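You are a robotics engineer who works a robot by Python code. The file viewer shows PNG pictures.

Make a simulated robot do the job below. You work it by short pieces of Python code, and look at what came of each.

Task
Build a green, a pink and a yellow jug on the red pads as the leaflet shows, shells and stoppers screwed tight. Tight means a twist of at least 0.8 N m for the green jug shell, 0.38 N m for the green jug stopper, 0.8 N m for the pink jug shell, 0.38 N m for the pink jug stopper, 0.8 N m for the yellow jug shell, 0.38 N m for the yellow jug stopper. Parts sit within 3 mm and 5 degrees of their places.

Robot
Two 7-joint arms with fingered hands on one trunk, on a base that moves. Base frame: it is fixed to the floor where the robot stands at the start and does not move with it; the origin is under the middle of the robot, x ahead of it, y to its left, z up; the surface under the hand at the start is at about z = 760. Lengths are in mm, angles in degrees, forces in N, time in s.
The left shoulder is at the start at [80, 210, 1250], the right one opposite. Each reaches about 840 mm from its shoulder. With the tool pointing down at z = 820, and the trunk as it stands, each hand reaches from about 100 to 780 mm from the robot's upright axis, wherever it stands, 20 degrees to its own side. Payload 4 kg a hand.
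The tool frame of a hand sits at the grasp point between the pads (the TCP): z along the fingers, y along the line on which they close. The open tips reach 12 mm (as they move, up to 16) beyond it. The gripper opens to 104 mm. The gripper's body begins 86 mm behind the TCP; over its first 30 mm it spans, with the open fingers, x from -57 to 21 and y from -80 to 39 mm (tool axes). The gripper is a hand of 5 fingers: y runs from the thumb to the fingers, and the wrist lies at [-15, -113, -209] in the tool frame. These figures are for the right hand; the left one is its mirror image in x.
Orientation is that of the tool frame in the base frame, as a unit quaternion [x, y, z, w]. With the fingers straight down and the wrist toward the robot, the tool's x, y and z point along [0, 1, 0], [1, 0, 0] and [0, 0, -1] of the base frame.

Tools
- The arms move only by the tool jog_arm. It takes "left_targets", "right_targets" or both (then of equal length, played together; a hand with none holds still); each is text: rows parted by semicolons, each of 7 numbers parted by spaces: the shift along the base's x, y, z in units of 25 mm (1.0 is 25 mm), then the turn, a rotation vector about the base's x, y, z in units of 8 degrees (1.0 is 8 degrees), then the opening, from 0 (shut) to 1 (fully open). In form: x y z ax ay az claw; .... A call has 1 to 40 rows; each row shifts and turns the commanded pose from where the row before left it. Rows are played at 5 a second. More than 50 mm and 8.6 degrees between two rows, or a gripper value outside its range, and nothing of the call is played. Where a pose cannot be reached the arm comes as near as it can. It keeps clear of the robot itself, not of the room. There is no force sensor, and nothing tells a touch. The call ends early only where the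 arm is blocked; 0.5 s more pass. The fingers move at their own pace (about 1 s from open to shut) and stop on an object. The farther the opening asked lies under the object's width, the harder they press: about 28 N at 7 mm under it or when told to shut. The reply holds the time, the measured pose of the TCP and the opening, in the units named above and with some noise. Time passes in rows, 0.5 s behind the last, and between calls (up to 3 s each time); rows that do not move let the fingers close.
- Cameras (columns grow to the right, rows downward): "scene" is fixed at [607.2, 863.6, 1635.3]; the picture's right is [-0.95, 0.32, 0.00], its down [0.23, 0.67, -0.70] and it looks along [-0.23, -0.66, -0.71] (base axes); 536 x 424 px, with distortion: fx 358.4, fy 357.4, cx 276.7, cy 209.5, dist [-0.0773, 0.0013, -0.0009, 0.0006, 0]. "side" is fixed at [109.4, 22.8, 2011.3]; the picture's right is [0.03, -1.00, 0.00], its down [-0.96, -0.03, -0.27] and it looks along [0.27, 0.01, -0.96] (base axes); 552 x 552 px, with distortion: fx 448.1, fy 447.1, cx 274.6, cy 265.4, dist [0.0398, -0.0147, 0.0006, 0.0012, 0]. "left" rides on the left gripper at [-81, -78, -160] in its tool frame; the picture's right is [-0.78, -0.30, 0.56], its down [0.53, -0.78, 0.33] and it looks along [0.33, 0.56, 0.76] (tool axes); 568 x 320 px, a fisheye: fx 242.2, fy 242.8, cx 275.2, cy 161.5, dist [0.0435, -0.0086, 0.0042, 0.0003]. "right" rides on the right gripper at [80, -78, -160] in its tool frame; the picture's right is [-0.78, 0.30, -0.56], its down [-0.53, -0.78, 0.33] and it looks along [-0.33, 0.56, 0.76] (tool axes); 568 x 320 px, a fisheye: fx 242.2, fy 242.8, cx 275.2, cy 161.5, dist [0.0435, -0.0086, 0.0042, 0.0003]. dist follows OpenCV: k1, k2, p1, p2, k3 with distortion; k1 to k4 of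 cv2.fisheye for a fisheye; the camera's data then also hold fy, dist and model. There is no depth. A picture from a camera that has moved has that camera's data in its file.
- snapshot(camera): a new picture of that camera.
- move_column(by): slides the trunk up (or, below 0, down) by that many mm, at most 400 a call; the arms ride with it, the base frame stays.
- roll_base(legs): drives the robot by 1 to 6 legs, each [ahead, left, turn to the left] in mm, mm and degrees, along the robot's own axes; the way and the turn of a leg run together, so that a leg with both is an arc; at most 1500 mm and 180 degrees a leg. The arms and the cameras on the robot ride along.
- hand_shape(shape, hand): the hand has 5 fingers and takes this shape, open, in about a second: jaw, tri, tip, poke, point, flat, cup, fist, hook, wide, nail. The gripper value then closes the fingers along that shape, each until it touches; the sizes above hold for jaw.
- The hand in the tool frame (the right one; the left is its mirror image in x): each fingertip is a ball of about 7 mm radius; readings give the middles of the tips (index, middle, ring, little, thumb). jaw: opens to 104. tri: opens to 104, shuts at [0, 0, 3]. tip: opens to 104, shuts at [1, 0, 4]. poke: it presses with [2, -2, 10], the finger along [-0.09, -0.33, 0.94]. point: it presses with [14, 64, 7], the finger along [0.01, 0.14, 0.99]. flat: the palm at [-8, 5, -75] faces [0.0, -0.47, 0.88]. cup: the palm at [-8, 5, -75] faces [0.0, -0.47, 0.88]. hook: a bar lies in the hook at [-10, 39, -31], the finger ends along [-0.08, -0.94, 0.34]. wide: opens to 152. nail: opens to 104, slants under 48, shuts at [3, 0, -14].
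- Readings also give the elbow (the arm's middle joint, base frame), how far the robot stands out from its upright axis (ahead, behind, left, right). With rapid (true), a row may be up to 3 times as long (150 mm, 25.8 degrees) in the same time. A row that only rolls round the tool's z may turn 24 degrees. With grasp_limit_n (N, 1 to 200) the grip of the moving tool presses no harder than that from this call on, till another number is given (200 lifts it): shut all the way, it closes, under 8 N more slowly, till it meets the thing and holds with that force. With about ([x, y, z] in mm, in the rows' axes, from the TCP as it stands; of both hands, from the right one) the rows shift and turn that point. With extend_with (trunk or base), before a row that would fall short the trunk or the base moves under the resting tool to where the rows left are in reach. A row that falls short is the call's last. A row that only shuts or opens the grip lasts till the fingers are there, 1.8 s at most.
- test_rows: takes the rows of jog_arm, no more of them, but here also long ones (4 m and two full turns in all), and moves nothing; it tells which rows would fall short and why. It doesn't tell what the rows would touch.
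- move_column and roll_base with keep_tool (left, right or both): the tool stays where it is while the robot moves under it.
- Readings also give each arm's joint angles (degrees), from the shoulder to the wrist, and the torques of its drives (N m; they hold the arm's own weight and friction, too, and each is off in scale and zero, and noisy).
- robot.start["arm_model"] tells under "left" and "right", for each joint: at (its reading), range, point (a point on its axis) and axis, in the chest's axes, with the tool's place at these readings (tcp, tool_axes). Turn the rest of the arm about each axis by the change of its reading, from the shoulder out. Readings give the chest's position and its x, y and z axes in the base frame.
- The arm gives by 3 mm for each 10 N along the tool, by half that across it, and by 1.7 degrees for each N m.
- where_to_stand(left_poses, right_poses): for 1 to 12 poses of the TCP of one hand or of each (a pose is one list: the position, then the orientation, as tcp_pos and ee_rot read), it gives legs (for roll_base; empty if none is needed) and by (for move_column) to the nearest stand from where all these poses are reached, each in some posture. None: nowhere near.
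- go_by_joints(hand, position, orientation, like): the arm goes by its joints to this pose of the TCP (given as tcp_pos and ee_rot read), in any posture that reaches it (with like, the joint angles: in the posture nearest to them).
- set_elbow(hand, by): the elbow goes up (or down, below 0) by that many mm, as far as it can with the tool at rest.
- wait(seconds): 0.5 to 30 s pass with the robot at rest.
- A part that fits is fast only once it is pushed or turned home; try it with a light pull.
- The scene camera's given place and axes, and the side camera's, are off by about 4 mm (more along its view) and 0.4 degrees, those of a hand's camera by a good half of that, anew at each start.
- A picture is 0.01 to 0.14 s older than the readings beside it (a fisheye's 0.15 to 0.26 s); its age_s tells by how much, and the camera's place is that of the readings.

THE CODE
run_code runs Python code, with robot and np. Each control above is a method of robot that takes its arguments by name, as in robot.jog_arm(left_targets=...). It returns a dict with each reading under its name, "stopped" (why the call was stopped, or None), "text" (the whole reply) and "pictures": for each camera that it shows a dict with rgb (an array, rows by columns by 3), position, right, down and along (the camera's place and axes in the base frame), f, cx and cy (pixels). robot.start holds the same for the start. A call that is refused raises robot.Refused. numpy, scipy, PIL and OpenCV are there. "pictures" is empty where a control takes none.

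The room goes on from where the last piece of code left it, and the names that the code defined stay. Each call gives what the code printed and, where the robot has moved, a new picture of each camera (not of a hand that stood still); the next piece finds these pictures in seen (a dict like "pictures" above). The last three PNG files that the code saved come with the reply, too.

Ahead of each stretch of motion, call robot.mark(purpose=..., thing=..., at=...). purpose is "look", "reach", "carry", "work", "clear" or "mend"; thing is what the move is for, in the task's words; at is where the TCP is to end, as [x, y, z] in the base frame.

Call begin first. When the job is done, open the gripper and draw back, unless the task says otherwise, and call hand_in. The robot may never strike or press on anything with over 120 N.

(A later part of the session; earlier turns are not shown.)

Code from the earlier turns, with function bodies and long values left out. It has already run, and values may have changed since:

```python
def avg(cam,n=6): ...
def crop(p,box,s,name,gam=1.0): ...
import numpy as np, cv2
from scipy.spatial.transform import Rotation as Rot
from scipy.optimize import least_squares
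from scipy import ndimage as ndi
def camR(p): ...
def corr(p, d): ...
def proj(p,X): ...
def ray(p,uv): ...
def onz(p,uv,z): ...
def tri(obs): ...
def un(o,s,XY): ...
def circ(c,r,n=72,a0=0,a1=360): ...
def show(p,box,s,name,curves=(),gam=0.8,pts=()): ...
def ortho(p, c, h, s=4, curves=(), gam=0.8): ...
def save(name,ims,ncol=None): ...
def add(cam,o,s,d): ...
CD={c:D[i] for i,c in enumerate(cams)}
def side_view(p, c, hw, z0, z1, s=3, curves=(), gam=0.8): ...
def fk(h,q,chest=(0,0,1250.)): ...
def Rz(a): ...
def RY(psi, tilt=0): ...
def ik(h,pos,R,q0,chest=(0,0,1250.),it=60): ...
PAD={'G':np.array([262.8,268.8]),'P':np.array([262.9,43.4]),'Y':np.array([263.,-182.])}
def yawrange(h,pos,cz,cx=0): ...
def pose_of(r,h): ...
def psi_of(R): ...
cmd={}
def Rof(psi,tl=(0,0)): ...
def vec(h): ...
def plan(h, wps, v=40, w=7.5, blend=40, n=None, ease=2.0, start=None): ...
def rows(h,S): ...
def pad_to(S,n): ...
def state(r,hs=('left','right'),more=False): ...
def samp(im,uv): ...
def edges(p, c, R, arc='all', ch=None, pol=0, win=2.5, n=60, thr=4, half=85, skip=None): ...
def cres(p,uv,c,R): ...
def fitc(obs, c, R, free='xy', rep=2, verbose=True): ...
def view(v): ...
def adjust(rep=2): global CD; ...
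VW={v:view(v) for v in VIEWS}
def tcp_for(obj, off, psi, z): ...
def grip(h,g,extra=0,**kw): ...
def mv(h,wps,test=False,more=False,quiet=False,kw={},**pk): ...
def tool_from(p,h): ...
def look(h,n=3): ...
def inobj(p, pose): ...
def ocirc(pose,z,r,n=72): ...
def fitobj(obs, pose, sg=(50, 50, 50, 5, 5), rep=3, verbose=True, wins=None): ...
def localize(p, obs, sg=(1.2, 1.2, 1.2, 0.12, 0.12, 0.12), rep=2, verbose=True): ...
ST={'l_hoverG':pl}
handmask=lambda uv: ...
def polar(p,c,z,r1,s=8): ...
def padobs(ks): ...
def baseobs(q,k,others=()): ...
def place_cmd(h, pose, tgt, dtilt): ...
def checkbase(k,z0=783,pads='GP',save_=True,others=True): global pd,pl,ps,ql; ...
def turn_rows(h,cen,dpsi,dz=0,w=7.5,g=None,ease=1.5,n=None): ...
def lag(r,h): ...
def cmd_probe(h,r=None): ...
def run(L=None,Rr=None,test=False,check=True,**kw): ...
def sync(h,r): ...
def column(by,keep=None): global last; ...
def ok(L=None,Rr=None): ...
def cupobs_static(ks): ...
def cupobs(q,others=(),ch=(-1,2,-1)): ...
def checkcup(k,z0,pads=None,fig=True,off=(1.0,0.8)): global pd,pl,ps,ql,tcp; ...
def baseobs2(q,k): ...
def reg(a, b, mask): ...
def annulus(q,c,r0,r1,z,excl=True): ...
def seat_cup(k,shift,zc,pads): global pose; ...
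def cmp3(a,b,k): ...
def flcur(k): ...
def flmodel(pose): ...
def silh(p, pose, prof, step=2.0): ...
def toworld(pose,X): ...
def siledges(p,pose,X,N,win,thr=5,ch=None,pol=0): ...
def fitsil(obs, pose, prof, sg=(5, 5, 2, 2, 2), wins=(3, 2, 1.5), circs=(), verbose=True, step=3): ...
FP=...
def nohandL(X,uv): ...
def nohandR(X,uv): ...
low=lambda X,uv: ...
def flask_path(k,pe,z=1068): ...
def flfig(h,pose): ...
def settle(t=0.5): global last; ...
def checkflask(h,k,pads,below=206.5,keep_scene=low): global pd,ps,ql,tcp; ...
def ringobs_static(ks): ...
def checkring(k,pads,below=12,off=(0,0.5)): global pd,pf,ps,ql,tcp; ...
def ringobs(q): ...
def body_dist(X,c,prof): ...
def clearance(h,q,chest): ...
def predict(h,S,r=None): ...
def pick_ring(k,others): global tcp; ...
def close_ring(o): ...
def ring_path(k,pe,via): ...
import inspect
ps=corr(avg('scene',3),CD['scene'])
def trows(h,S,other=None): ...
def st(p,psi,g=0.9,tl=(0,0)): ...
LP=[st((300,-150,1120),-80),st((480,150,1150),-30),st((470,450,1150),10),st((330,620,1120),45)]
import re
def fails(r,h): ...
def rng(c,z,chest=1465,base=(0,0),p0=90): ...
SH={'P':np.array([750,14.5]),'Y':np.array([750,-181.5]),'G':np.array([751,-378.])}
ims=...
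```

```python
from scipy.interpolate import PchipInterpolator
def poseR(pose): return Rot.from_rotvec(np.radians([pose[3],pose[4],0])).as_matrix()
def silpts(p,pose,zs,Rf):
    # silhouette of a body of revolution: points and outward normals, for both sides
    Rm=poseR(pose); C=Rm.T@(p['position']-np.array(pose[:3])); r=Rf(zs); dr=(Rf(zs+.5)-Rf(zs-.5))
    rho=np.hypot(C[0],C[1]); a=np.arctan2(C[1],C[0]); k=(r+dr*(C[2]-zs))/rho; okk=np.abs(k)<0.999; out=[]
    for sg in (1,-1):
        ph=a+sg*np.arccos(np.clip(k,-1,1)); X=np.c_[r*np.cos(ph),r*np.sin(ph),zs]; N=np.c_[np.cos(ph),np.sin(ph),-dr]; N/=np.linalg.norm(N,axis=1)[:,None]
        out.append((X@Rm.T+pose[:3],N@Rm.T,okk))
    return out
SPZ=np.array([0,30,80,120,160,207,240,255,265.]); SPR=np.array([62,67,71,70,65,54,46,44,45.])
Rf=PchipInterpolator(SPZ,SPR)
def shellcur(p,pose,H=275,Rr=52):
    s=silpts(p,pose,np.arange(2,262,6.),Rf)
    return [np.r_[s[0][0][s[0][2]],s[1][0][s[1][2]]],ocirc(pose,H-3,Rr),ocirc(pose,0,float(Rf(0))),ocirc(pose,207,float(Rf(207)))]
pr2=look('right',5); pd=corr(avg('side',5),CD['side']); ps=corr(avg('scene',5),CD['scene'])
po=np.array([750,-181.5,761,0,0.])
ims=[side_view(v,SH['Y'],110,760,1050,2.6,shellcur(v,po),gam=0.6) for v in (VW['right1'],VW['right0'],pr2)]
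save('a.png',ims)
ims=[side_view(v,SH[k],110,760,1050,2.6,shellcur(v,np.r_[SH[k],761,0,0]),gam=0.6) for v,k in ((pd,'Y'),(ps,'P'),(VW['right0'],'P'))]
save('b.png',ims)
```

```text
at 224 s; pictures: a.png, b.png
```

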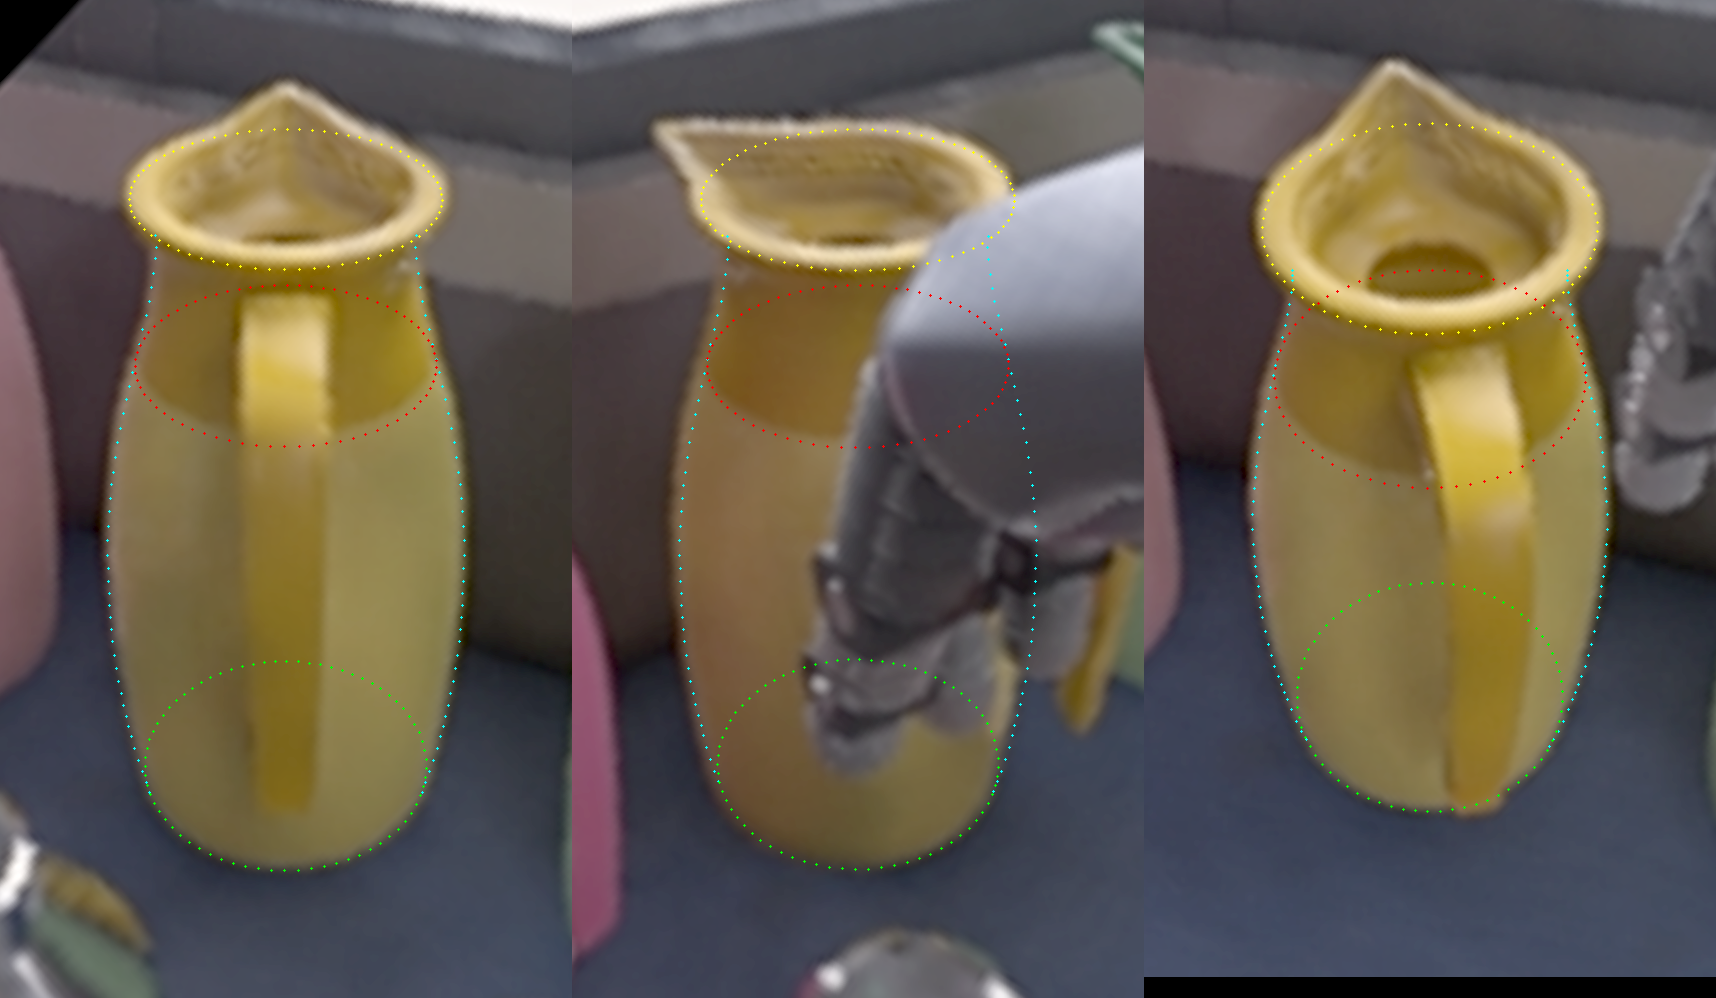

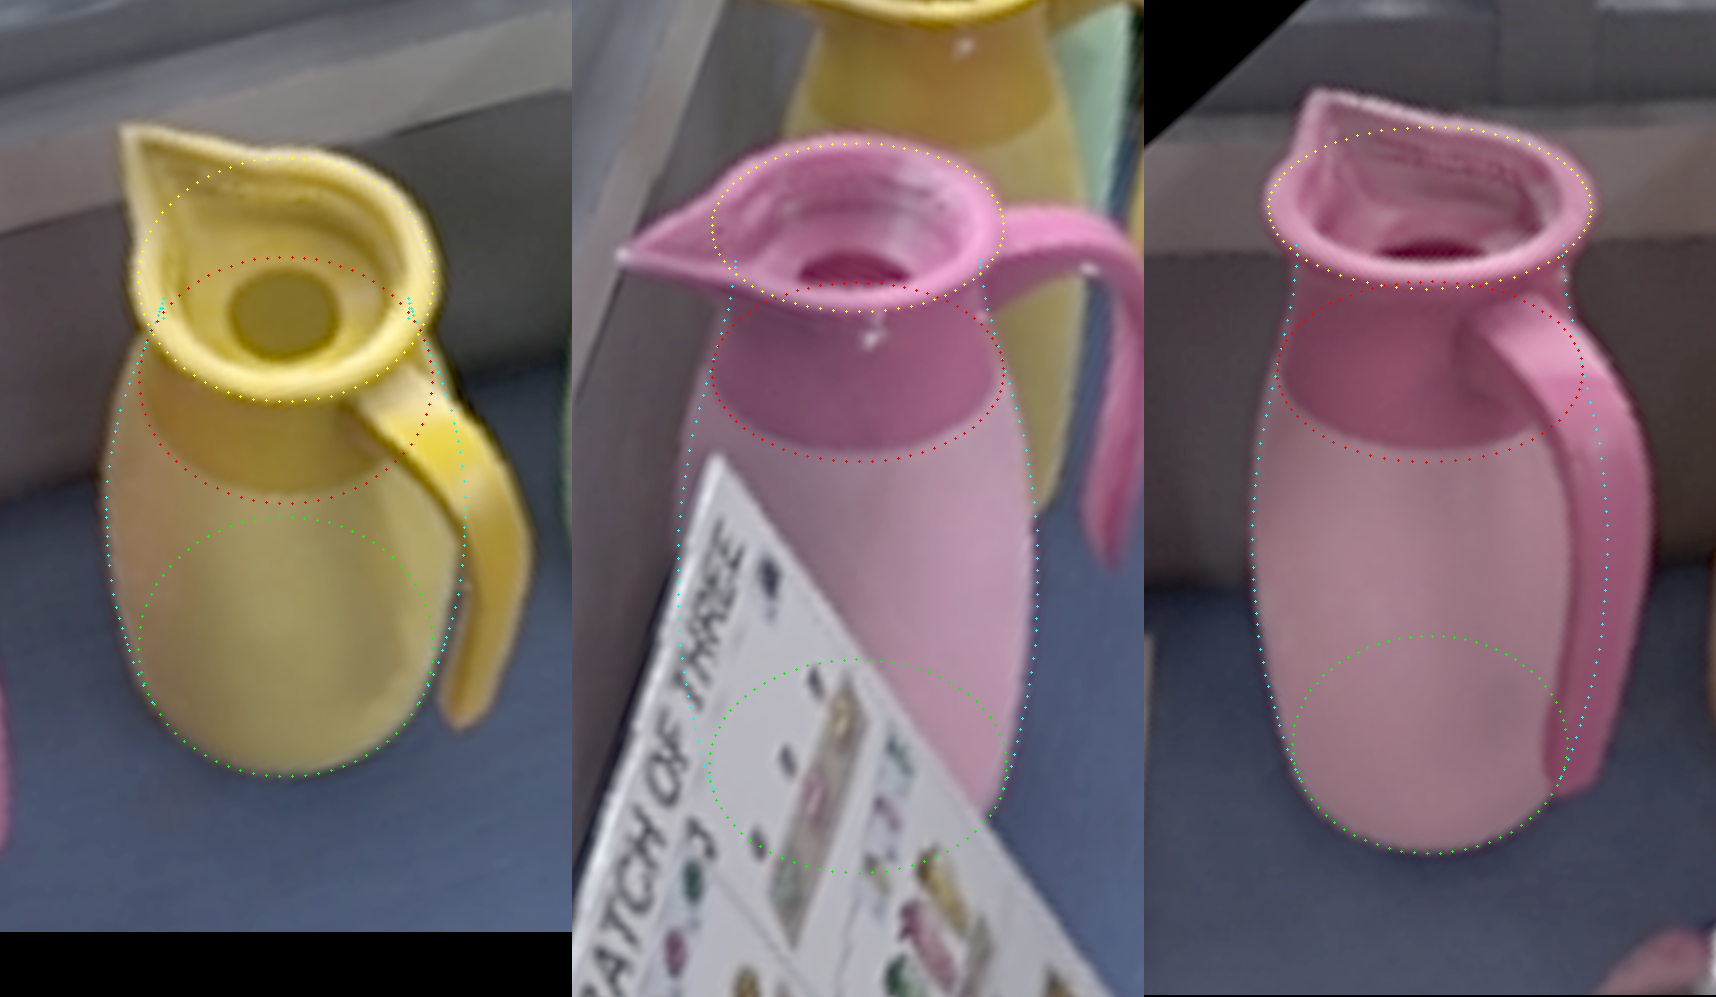

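```python
def rimpts(p,pose,Rc,zc,rt,ph):
    Rm=poseR(pose); C=Rm.T@(p['position']-np.array(pose[:3])); er=np.c_[np.cos(ph),np.sin(ph),0*ph]; ez=np.array([0,0,1.])
    M=Rc*er+zc*ez; v=M-C; a=(v*er).sum(1); b=v[:,2]; L=np.hypot(a,b)
    n=(-b/L)[:,None]*er+(a/L)[:,None]*ez   # outward while the camera is above
    return (M+rt*n)@Rm.T+pose[:3], n@Rm.T
def shell_model(p,pose,sp,G,parts='brz'):
    # G: dict R (profile radii), Rc, zc, rt; sp: spout direction (deg)
    f=PchipInterpolator(SPZ,G['R']); Xs=[];Ns=[];Ms=[];Ts=[]
    Rm=poseR(pose); C=Rm.T@(p['position']-np.array(pose[:3])); ca=np.degrees(np.arctan2(C[1],C[0]))
    if 'b' in parts:
        zs=np.arange(6,256,5.)
        for X,N,okk in silpts(p,pose,zs,f): Xs.append(X);Ns.append(N);Ms.append(okk);Ts.append(zs*0)
    if 'r' in parts:
        ph=sp+np.arange(58,303,6.); X,N=rimpts(p,pose,G['Rc'],G['zc'],G['rt'],np.radians(ph)); Xs.append(X);Ns.append(N);Ms.append(np.abs((ph-ca+180)%360-180)>55);Ts.append(ph*0+1)
    if 'z' in parts:
        ph=np.radians(G.get('ca',{}).get(id(p),ca)+np.arange(-66,67,6.)); N=np.c_[np.cos(ph),np.sin(ph),0*ph]; X=N*float(f(0))
        Xs.append(X@Rm.T+pose[:3]);Ns.append((N*.3+[0,0,-1])@Rm.T);Ms.append(ph*0==0);Ts.append(ph*0+2)
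    return np.concatenate(Xs),np.concatenate(Ns),np.concatenate(Ms),np.concatenate(Ts)
def handle_pts(pose,sp):
    pr_=np.array([(44,245),(60,252),(80,254),(100,245),(113,222),(118,190),(118,150),(114,110),(108,75)],float); u=np.linspace(0,8,70)
    r=np.interp(u,range(9),pr_[:,0]); z=np.interp(u,range(9),pr_[:,1]); a=np.radians(sp+180)
    return np.c_[r*np.cos(a),r*np.sin(a),z]@poseR(pose).T+pose[:3]
def find_edges(p,X,N,win):
    uv=proj(p,X); n=proj(p,X+N*1.0)-uv
    # image normal: across the viewing ray
    v=X-p['position']; v/=np.linalg.norm(v,axis=1)[:,None]; Np=N-(N*v).sum(1)[:,None]*v; n=proj(p,X+Np)-uv; n/=np.linalg.norm(n,axis=1)[:,None]+1e-9
    t=np.arange(-win-1,win+1.01,.25); P=uv[:,None]+t[None,:,None]*n[:,None]; im=p['rgb'].astype(np.float32)
    tang=np.c_[-n[:,1],n[:,0]]; val=0
    for o in (-.8,0,.8):
        Q=P+o*tang[:,None]; val=val+np.stack([ndi.map_coordinates(im[...,c],[Q[...,1],Q[...,0]],order=3,mode='nearest') for c in range(3)],-1)/3
    g=np.linalg.norm(val[:,4:]-val[:,:-4],axis=2); tt=t[2:-2]; i=g.argmax(1); ii=np.clip(i,1,len(tt)-2); ar=np.arange(len(i))
    a,b,c=g[ar,ii-1],g[ar,ii],g[ar,ii+1]; d=np.clip(.5*(a-c)/(a-2*b+c-1e-9),-1,1); off=tt[ii]+.25*d
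    H,W=im.shape[:2]; good=(i>0)&(i<len(tt)-1)&(b>9)&(uv[:,0]>4)&(uv[:,0]<W-5)&(uv[:,1]>4)&(uv[:,1]<H-5)
    return uv+off[:,None]*n,n,good
def vis_mask(p,pose,sp,X,extra=None):
    uv=proj(p,X); Hh=handle_pts(pose,sp); hu=proj(p,Hh); sc=p['f']/np.linalg.norm(Hh-p['position'],axis=1)
    m=(np.linalg.norm(uv[:,None]-hu[None],axis=2)>(17*sc+2)[None]).all(1)
    if extra is not None: m&=extra(uv)
    return m
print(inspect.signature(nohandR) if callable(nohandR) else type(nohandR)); print(ps.keys()); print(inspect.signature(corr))
G0=dict(R=SPR.copy(),Rc=47.,zc=271.,rt=6.)
obs=[('Y',VW['right1']),('Y',VW['right0']),('Y',pr2),('Y',pd),('P',ps),('P',VW['right0']),('P',pd),('P',pr2),('P',VW['right1']),('G',pd),('Y',ps),('G',VW['side0'])]
def unpack(x):
    G=dict(R=x[:9],Rc=x[9],zc=x[10],rt=x[11]); po={k:np.r_[x[12+2*i:14+2*i],761,0,0] for i,k in enumerate('PYG')}; return G,po
x=np.r_[SPR,47,271,6,SH['P'],SH['Y'],SH['G'],np.zeros(2*len(obs))]; x00=x.copy()
for win in (3,2,1.5):
    G,po=unpack(x); Es=[]
    for j,(k,v) in enumerate(obs):
        X,N,M,T=shell_model(v,po[k],23,G); e,n,good=find_edges(v,X,N,win)
        good&=M&vis_mask(v,po[k],23,X,nohandR if v['rgb'].shape[0]==320 else None); Es.append((e,n,good))
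    def res(x):
        G,po=unpack(x); out=[]
        for j,(k,v) in enumerate(obs):
            X,N,M,T=shell_model(v,po[k],23,G); e,n,good=Es[j]; out.append((((proj(v,X)+x[18+2*j:20+2*j]-e)*n).sum(1))[good]/.3)
        return np.r_[np.concatenate(out),(x[:12]-x00[:12])/4,x[18:]/.15]
    s=least_squares(res,x,loss='soft_l1'); x=s.x
    print(x[:18].round(1),np.median(np.abs(s.fun))*.3,[int(E[2].sum()) for E in Es])
GS,po=unpack(x); print(x[18:].round(2))
def shellcur(p,pose,sp,G=None):
    X,N,M,T=shell_model(p,pose,sp,G or GS); return [X[M&(T==0)],X[T==1],X[T==2],handle_pts(pose,sp)[::3]]
save('a.png',[side_view(v,po[k],130,760,1050,2.2,shellcur(v,po[k],23),gam=0.6) for k,v in (obs[0],obs[2],obs[4],obs[3],obs[9],obs[6])],3)
```

```text
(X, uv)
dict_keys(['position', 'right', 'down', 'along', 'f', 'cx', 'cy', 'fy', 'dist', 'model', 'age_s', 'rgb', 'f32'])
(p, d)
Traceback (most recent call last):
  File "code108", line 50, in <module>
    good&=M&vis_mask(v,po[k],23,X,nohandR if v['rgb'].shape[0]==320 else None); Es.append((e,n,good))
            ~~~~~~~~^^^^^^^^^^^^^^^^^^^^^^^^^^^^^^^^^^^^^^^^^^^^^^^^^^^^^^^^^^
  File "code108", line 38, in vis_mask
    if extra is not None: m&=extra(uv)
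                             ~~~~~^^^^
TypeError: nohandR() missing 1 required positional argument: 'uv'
at 224 s; pictures: none, as the robot has not moved
```

```python
nhR=lambda uv: nohandR(None,uv)
for win in (3,2,1.5):
    G,po=unpack(x); Es=[]
    for j,(k,v) in enumerate(obs):
        X,N,M,T=shell_model(v,po[k],23,G); e,n,good=find_edges(v,X,N,win)
        good&=M&vis_mask(v,po[k],23,X,nhR if v['rgb'].shape[0]==320 else None); Es.append((e,n,good))
    def res(x):
        G,po=unpack(x); out=[]
        for j,(k,v) in enumerate(obs):
            X,N,M,T=shell_model(v,po[k],23,G); e,n,good=Es[j]; out.append((((proj(v,X)+x[18+2*j:20+2*j]-e)*n).sum(1))[good]/.3)
        return np.r_[np.concatenate(out),(x[:12]-x00[:12])/4,x[18:]/.15]
    s=least_squares(res,x,loss='soft_l1'); x=s.x
    print(x[:18].round(1),np.median(np.abs(s.fun))*.3,[int(E[2].sum()) for E in Es])
GS,po=unpack(x); print(x[18:].round(2))
def shellcur(p,pose,sp,G=None):
    X,N,M,T=shell_model(p,pose,sp,G or GS); return [X[M&(T==0)],X[T==1],X[T==2],handle_pts(pose,sp)[::3]]
save('a.png',[side_view(v,po[k],130,760,1050,2.2,shellcur(v,po[k],23),gam=0.6) for k,v in (obs[0],obs[2],obs[4],obs[3],obs[9],obs[6])],3)
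```

```text
[  62.8   67.1   69.8   70.    66.6   55.8   47.2   44.7   45.    54.1  273.8   -1.1  751.9   14.   752.  -180.9  751.9 -376.5] 0.1168111828804193 [48, 0, 83, 101, 122, 69, 114, 86, 43, 117, 86, 125]
[  62.9   66.8   69.7   69.9   66.5   55.7   46.7   45.6   45.6   53.   273.2    0.1  752.2   14.3  752.2 -180.7  752.1 -376.6] 0.09981207689291138 [48, 0, 81, 102, 114, 66, 110, 87, 42, 115, 90, 125]
[  62.8   66.8   69.7   69.9   66.4   55.6   46.6   46.1   46.1   52.6  273.3    0.4  752.1   14.3  752.1 -180.6  752.  -376.4] 0.09754471238584979 [48, 0, 82, 98, 114, 67, 109, 88, 42, 110, 89, 118]
[-0.05 -0.13 -0.    0.   -0.01 -0.04  0.23 -0.05 -0.04 -0.15 -0.14 -0.03  0.2  -0.01  0.   -0.05 -0.03 -0.06 -0.02 -0.07 -0.04 -0.02 -0.06 -0.01]
at 224 s; pictures: a.png
```

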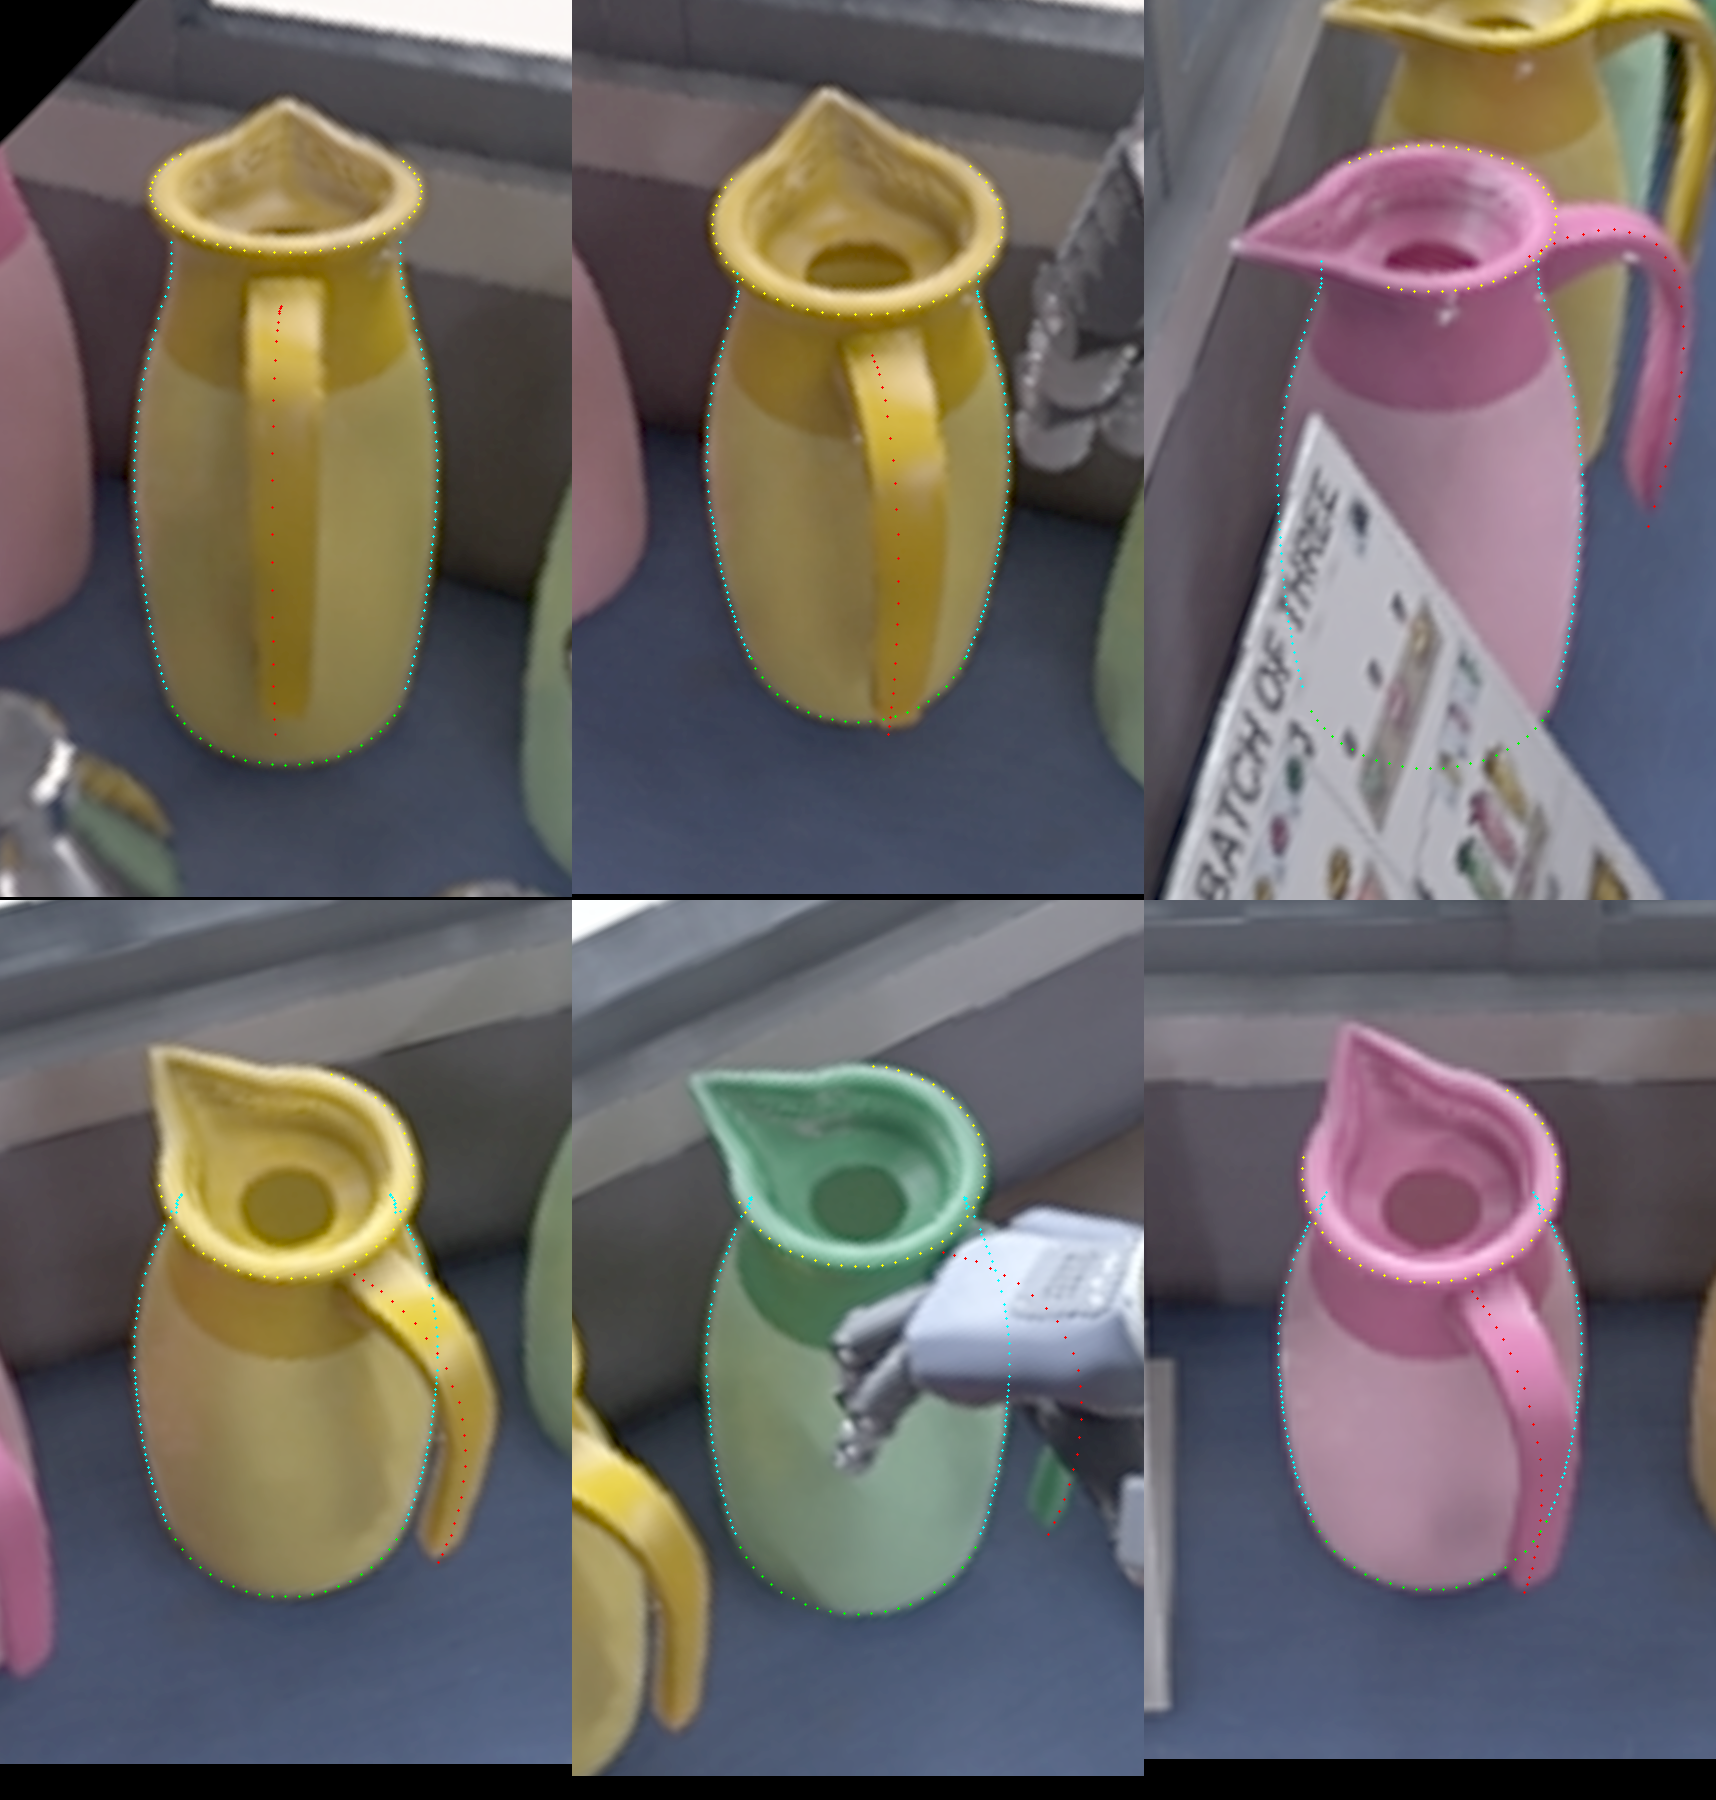

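```python
SH={k:po[k][:2].copy() for k in po}; print(SH)
GS=dict(R=np.array([62.8,66.8,69.7,69.9,66.4,55.6,46.6,45.3,45.5]),Rc=50.,zc=273.3,rt=3.0)
def handle_pts(pose,sp):
    pr_=np.array([(44,248),(60,254),(80,255),(100,246),(112,222),(117,190),(117,150),(113,112),(108,84)],float); u=np.linspace(0,8,70)
    r=np.interp(u,range(9),pr_[:,0]); z=np.interp(u,range(9),pr_[:,1]); a=np.radians(sp+180)
    return np.c_[r*np.cos(a),r*np.sin(a),z]@poseR(pose).T+pose[:3]
# spout tips
for k in 'PYG':
    im=pd['rgb']; 
    print(k, proj(pd,np.r_[SH[k]+87*np.array([np.cos(np.radians(25)),np.sin(np.radians(25))]),1036]))
q=np.array([0,90,-90,2,0,0,0.]); P,R,pts,ax=fk('right',q,np.zeros(3)); print('max reach',np.linalg.norm(pts[5]-pts[1]))
# wall
for uv in ((250,152),(325,150),(390,150)): print('table back edge',onz(pd,np.array(uv,float),761))
p=cmd['left']['p'].copy(); s0=vec('left'); s0[2]=1029.8; s1=s0.copy(); s1[4]=0.78
SL=plan('left',[((p[0],p[1],1095),),((470,150,1160),-35),((470,450,1160),10),((330,620,1140),45)],v=48,blend=80,start=s1)
for psi in (-35,-38,-41):
    t=tcp_for(SH['Y'],(-3,0),psi,1208)
    SR=plan('right',[((640,-260,1205),0,0.9),(t,psi,0.9)],v=36,blend=60)
    SR=np.r_[np.repeat(vec('right')[None],6,0),SR]; n=max(len(SL),len(SR))
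    t2=SR[-1].copy(); t2[2]-=36
    r=trows('right',np.r_[pad_to(SR,n),[t2]],SL); print(psi,len(SL),len(SR),fails(r,'right'),fails(r,'left'))
save('a.png',[ortho(pd,(752,-180,1035),300,2.5,[circ((*SH[k],1035),53) for k in SH]+[np.array([np.r_[SH[k]+d*np.array([np.cos(np.radians(25)),np.sin(np.radians(25))]),1035] for d in range(-120,100,10) for k in SH])],0.7)])
```

```text
{'P': array([752.15,  14.32]), 'Y': array([ 752.12, -180.62]), 'G': array([ 752.04, -376.4 ])}
P [271.3   94.39]
Y [348.81  96.1 ]
G [427.4   97.52]
max reach 599.1803413505993
table back edge [825.42 119.31 761.  ]
table back edge [ 838.79 -114.08  761.  ]
table back edge [ 843.7 -315.6  761. ]
-35 23 17 ([], '') ([], '')
-38 23 18 ([], '') ([], '')
-41 23 18 ([], '') ([], '')
at 224 s; pictures: scene, side, a.png
```

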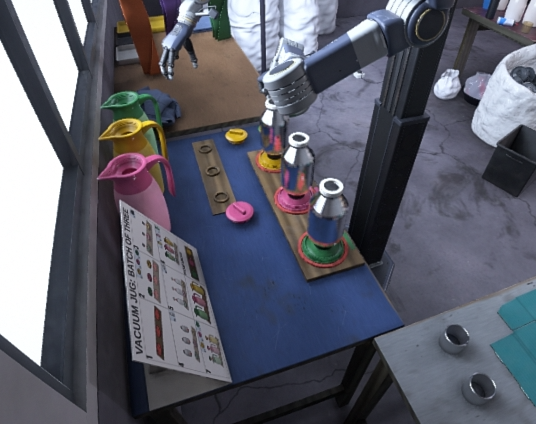

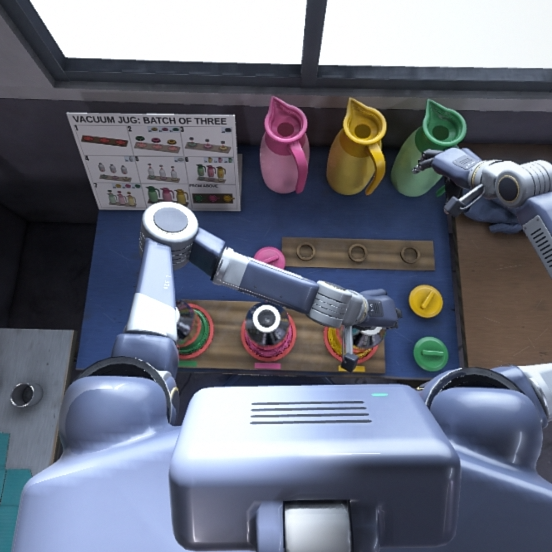

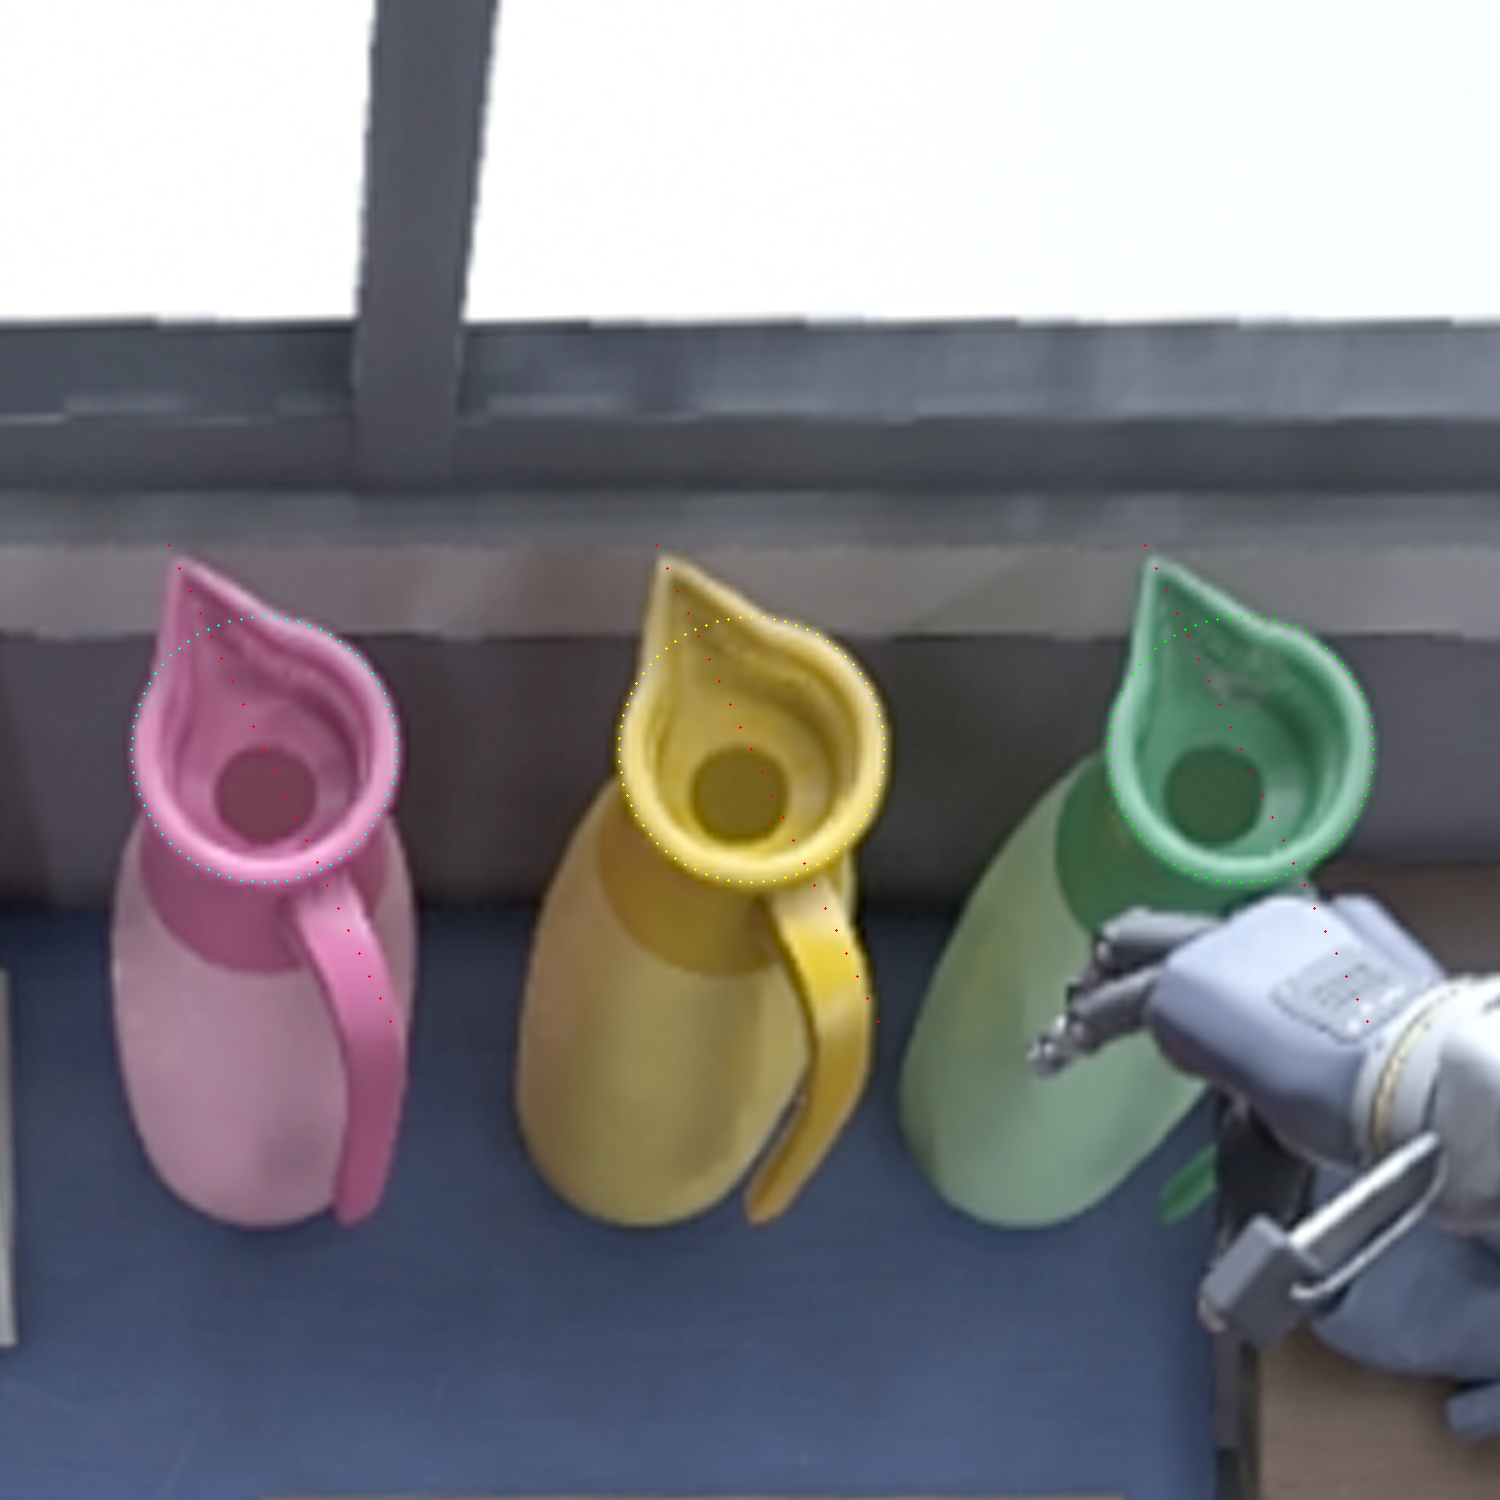

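```python
robot.mark(purpose='clear',thing='white ring for the yellow jug',at=[330.,620.,1140.])
r=run(np.r_[[s0],[s1]],quiet=True)
r=robot.hand_shape(shape='wide',hand='right'); cmd['right']['g']=1.0
psi=-38; t=tcp_for(SH['Y'],(-3,0),psi,1208)
SL=plan('left',[((p[0],p[1],1095),),((470,150,1160),-35),((470,450,1160),10),((330,620,1140),45)],v=48,blend=80)
SR=plan('right',[((640,-260,1205),0,0.95),(t,psi,0.9)],v=30,blend=60)
SR=np.r_[np.repeat(vec('right')[None],5,0),SR]
robot.mark(purpose='reach',thing='yellow jug shell',at=[float(t[0]),float(t[1]),1028.])
r=run(SL,SR,more=True,grasp_limit_n=200)
for h in cmd: print(h,clearance(h,r[h+'_joint angles'],np.array(r['chest position'])-[0,0,145]))
```

```text
["left joints allow a turn about the tool's z of: [180.0, -150.0]"]
["left joints allow a turn about the tool's z of: [130.0, -170.0]", "right joints allow a turn about the tool's z of: [10.0, -80.0]"]
left t 234.2 pos [ 330.7  617.8 1142.5] cmd [ 330.  620. 1140.] dpos [ 0.7 -2.2  2.5] psi 45.0 drot [ 0.03  0.36 -0.03] w 81.6 elb [84.9, 381.5, 1152.6]
   tips [[-9.1, 47.9, 3.2], [9.4, 47.6, 4.4], [24.2, -6.7, -54.8], [37.1, -7.9, -62.7], [-0.2, -49.8, 3.3]] 
   q [85.3, 38.3, -27.8, 95.0, 24.0, -91.1, -3.4] tq [-0.54, 11.48, 2.07, 4.05, 0.13, 0.94, -0.04] chest [3.5, 0.8, 1401.6]
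right t 234.2 pos [ 753.9 -179.7 1209.8] cmd [ 753.96 -178.26 1208.  ] dpos [-0.06 -1.44  1.8 ] psi -38.0 drot [ 0.    0.   -0.15] w 138.7 elb [377.1, -247.4, 1419.9]
   tips [[5.9, 75.1, -7.6], [-10.2, 76.2, -8.2], [-27.3, 77.4, -11.3], [-44.3, 71.8, -32.1], [-0.1, -77.3, -8.3]] 
   q [3.5, 93.6, -97.2, 24.4, 65.4, -71.9, 64.0] tq [-0.37, 18.6, 1.61, -0.88, -0.74, 0.44, -0.03] chest [3.5, 0.8, 1401.6]
left ({'upper': 'G 111', 'elbow': 'G 95', 'fore': 'G 120', 'wrist': 'G 254', 'cam': 'G 223'}, array([  85.99,  381.45, 1011.04]))
right ({'upper': 'Y 185', 'elbow': 'Y 200', 'fore': 'Y 225', 'wrist': 'Y 387', 'cam': 'Y 471'}, array([ 378.16, -249.11, 1278.51]))
at 234 s; pictures: scene, right, left, side
```

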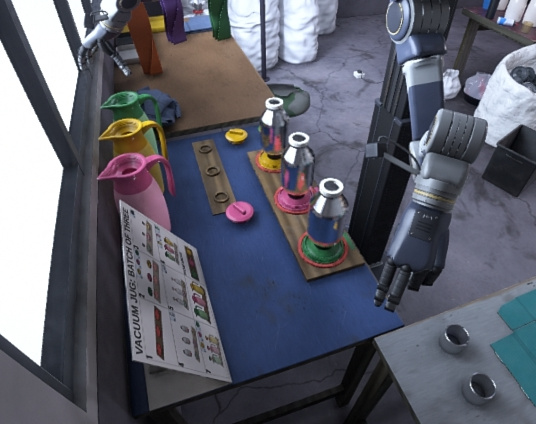

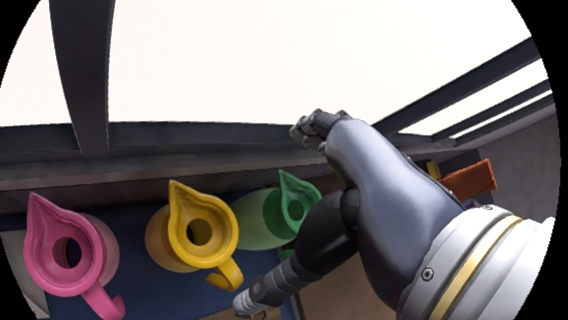

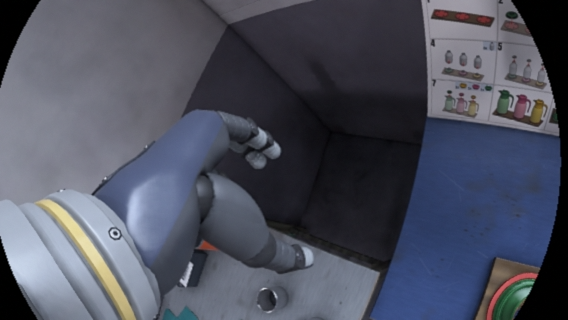

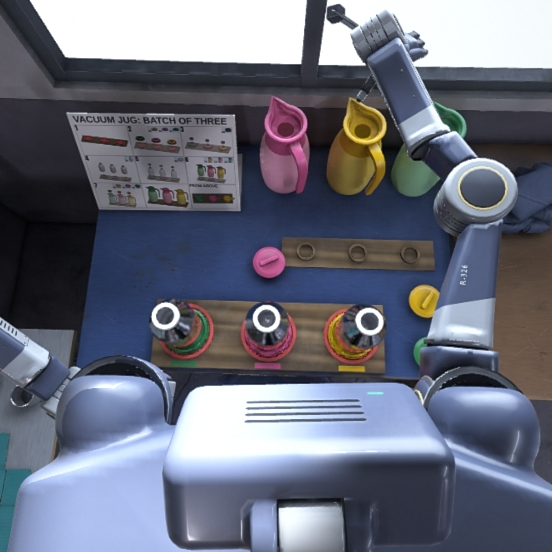

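```python
r=column(-158); r=settle()
def fitshell(views,pose,sp,sg=(10,10,3,1,1),wins=(4,2.5,1.5),verbose=True):
    # views: list of (picture, parts, mask or None, sigma px)
    pose=np.array(pose,float); p0=pose.copy()
    for win in wins:
        Es=[]
        for v,parts,mk,s_ in views:
            X,N,M,T=shell_model(v,pose,sp,GS,parts); e,n,good=find_edges(v,X,N,win); good&=M&vis_mask(v,pose,sp,X,mk)
            if 'b' in parts:   # body outline hidden behind the rim
                top=np.array(pose[:3])+poseR(pose)@[0,0,273.3]; d=X-v['position']; k=(top[2]-v['position'][2])/d[:,2]
                good&=~((T==0)&(np.linalg.norm(v['position']+k[:,None]*d-top,axis=1)<57)&(k<1))
            Es.append((e,n,good))
        def res(x):
            out=[(((proj(v,shell_model(v,x,sp,GS,parts)[0])-e)*n).sum(1))[good]/s_ for (v,parts,mk,s_),(e,n,good) in zip(views,Es)]
            return np.r_[np.concatenate(out),(x-p0)/np.array(sg)]
        s=least_squares(res,pose,loss='soft_l1',diff_step=None,x_scale=[1,1,1,.2,.2]); pose=s.x
    if verbose: print('shell',pose.round(2),'sd',np.sqrt(np.diag(np.linalg.inv(s.jac.T@s.jac))).round(2),'n',[int(E[2].sum()) for E in Es],'med %.2f'%np.median(np.abs(s.fun[:-5])))
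    return pose,Es
pr=look('right',5); tcp=tool_from(corr(pr,-CD['right']),'right')[0]; print('tcp',tcp,tcp-cmd['right']['p'])
pose,Es=fitshell([(pr,'br',None,.4)],np.r_[SH['Y'],761,0,0],25,sg=(5,5,2,.2,.2))
print('in tool',RY(cmd['right']['psi']).T@(pose[:3]+[0,0,273.3]-tcp))
save('a.png',[show(pr,(120,80,420,320),5,None,shellcur(pr,pose,25),0.7)])
```

```text
left t 236.7 pos [329.8 619.6 984.7] cmd [330. 620. 982.] dpos [-0.2 -0.4  2.7] psi 45.0 drot [-0.12  0.3  -0.03] w 81.6 elb [86.3, 385.1, 998.3]
right t 236.7 pos [ 753.3 -179.9 1051.8] cmd [ 753.96 -178.26 1050.  ] dpos [-0.66 -1.64  1.8 ] psi -38.0 drot [0.   0.   0.05] w 138.7 elb [375.5, -251.1, 1267.2]
chest [3.8, 0.9, 1242.1] [-617.0, 223.0]
tcp [ 754.24 -178.71 1052.15] [ 0.28 -0.45  2.15]
shell [ 752.24 -178.78  760.04   -0.06    0.03] sd [0.21 0.19 0.32 0.1  0.08] n [75] med 0.24
in tool [-1.29 -1.54 18.81]
at 237 s; pictures: scene, right, left, side, a.png
```

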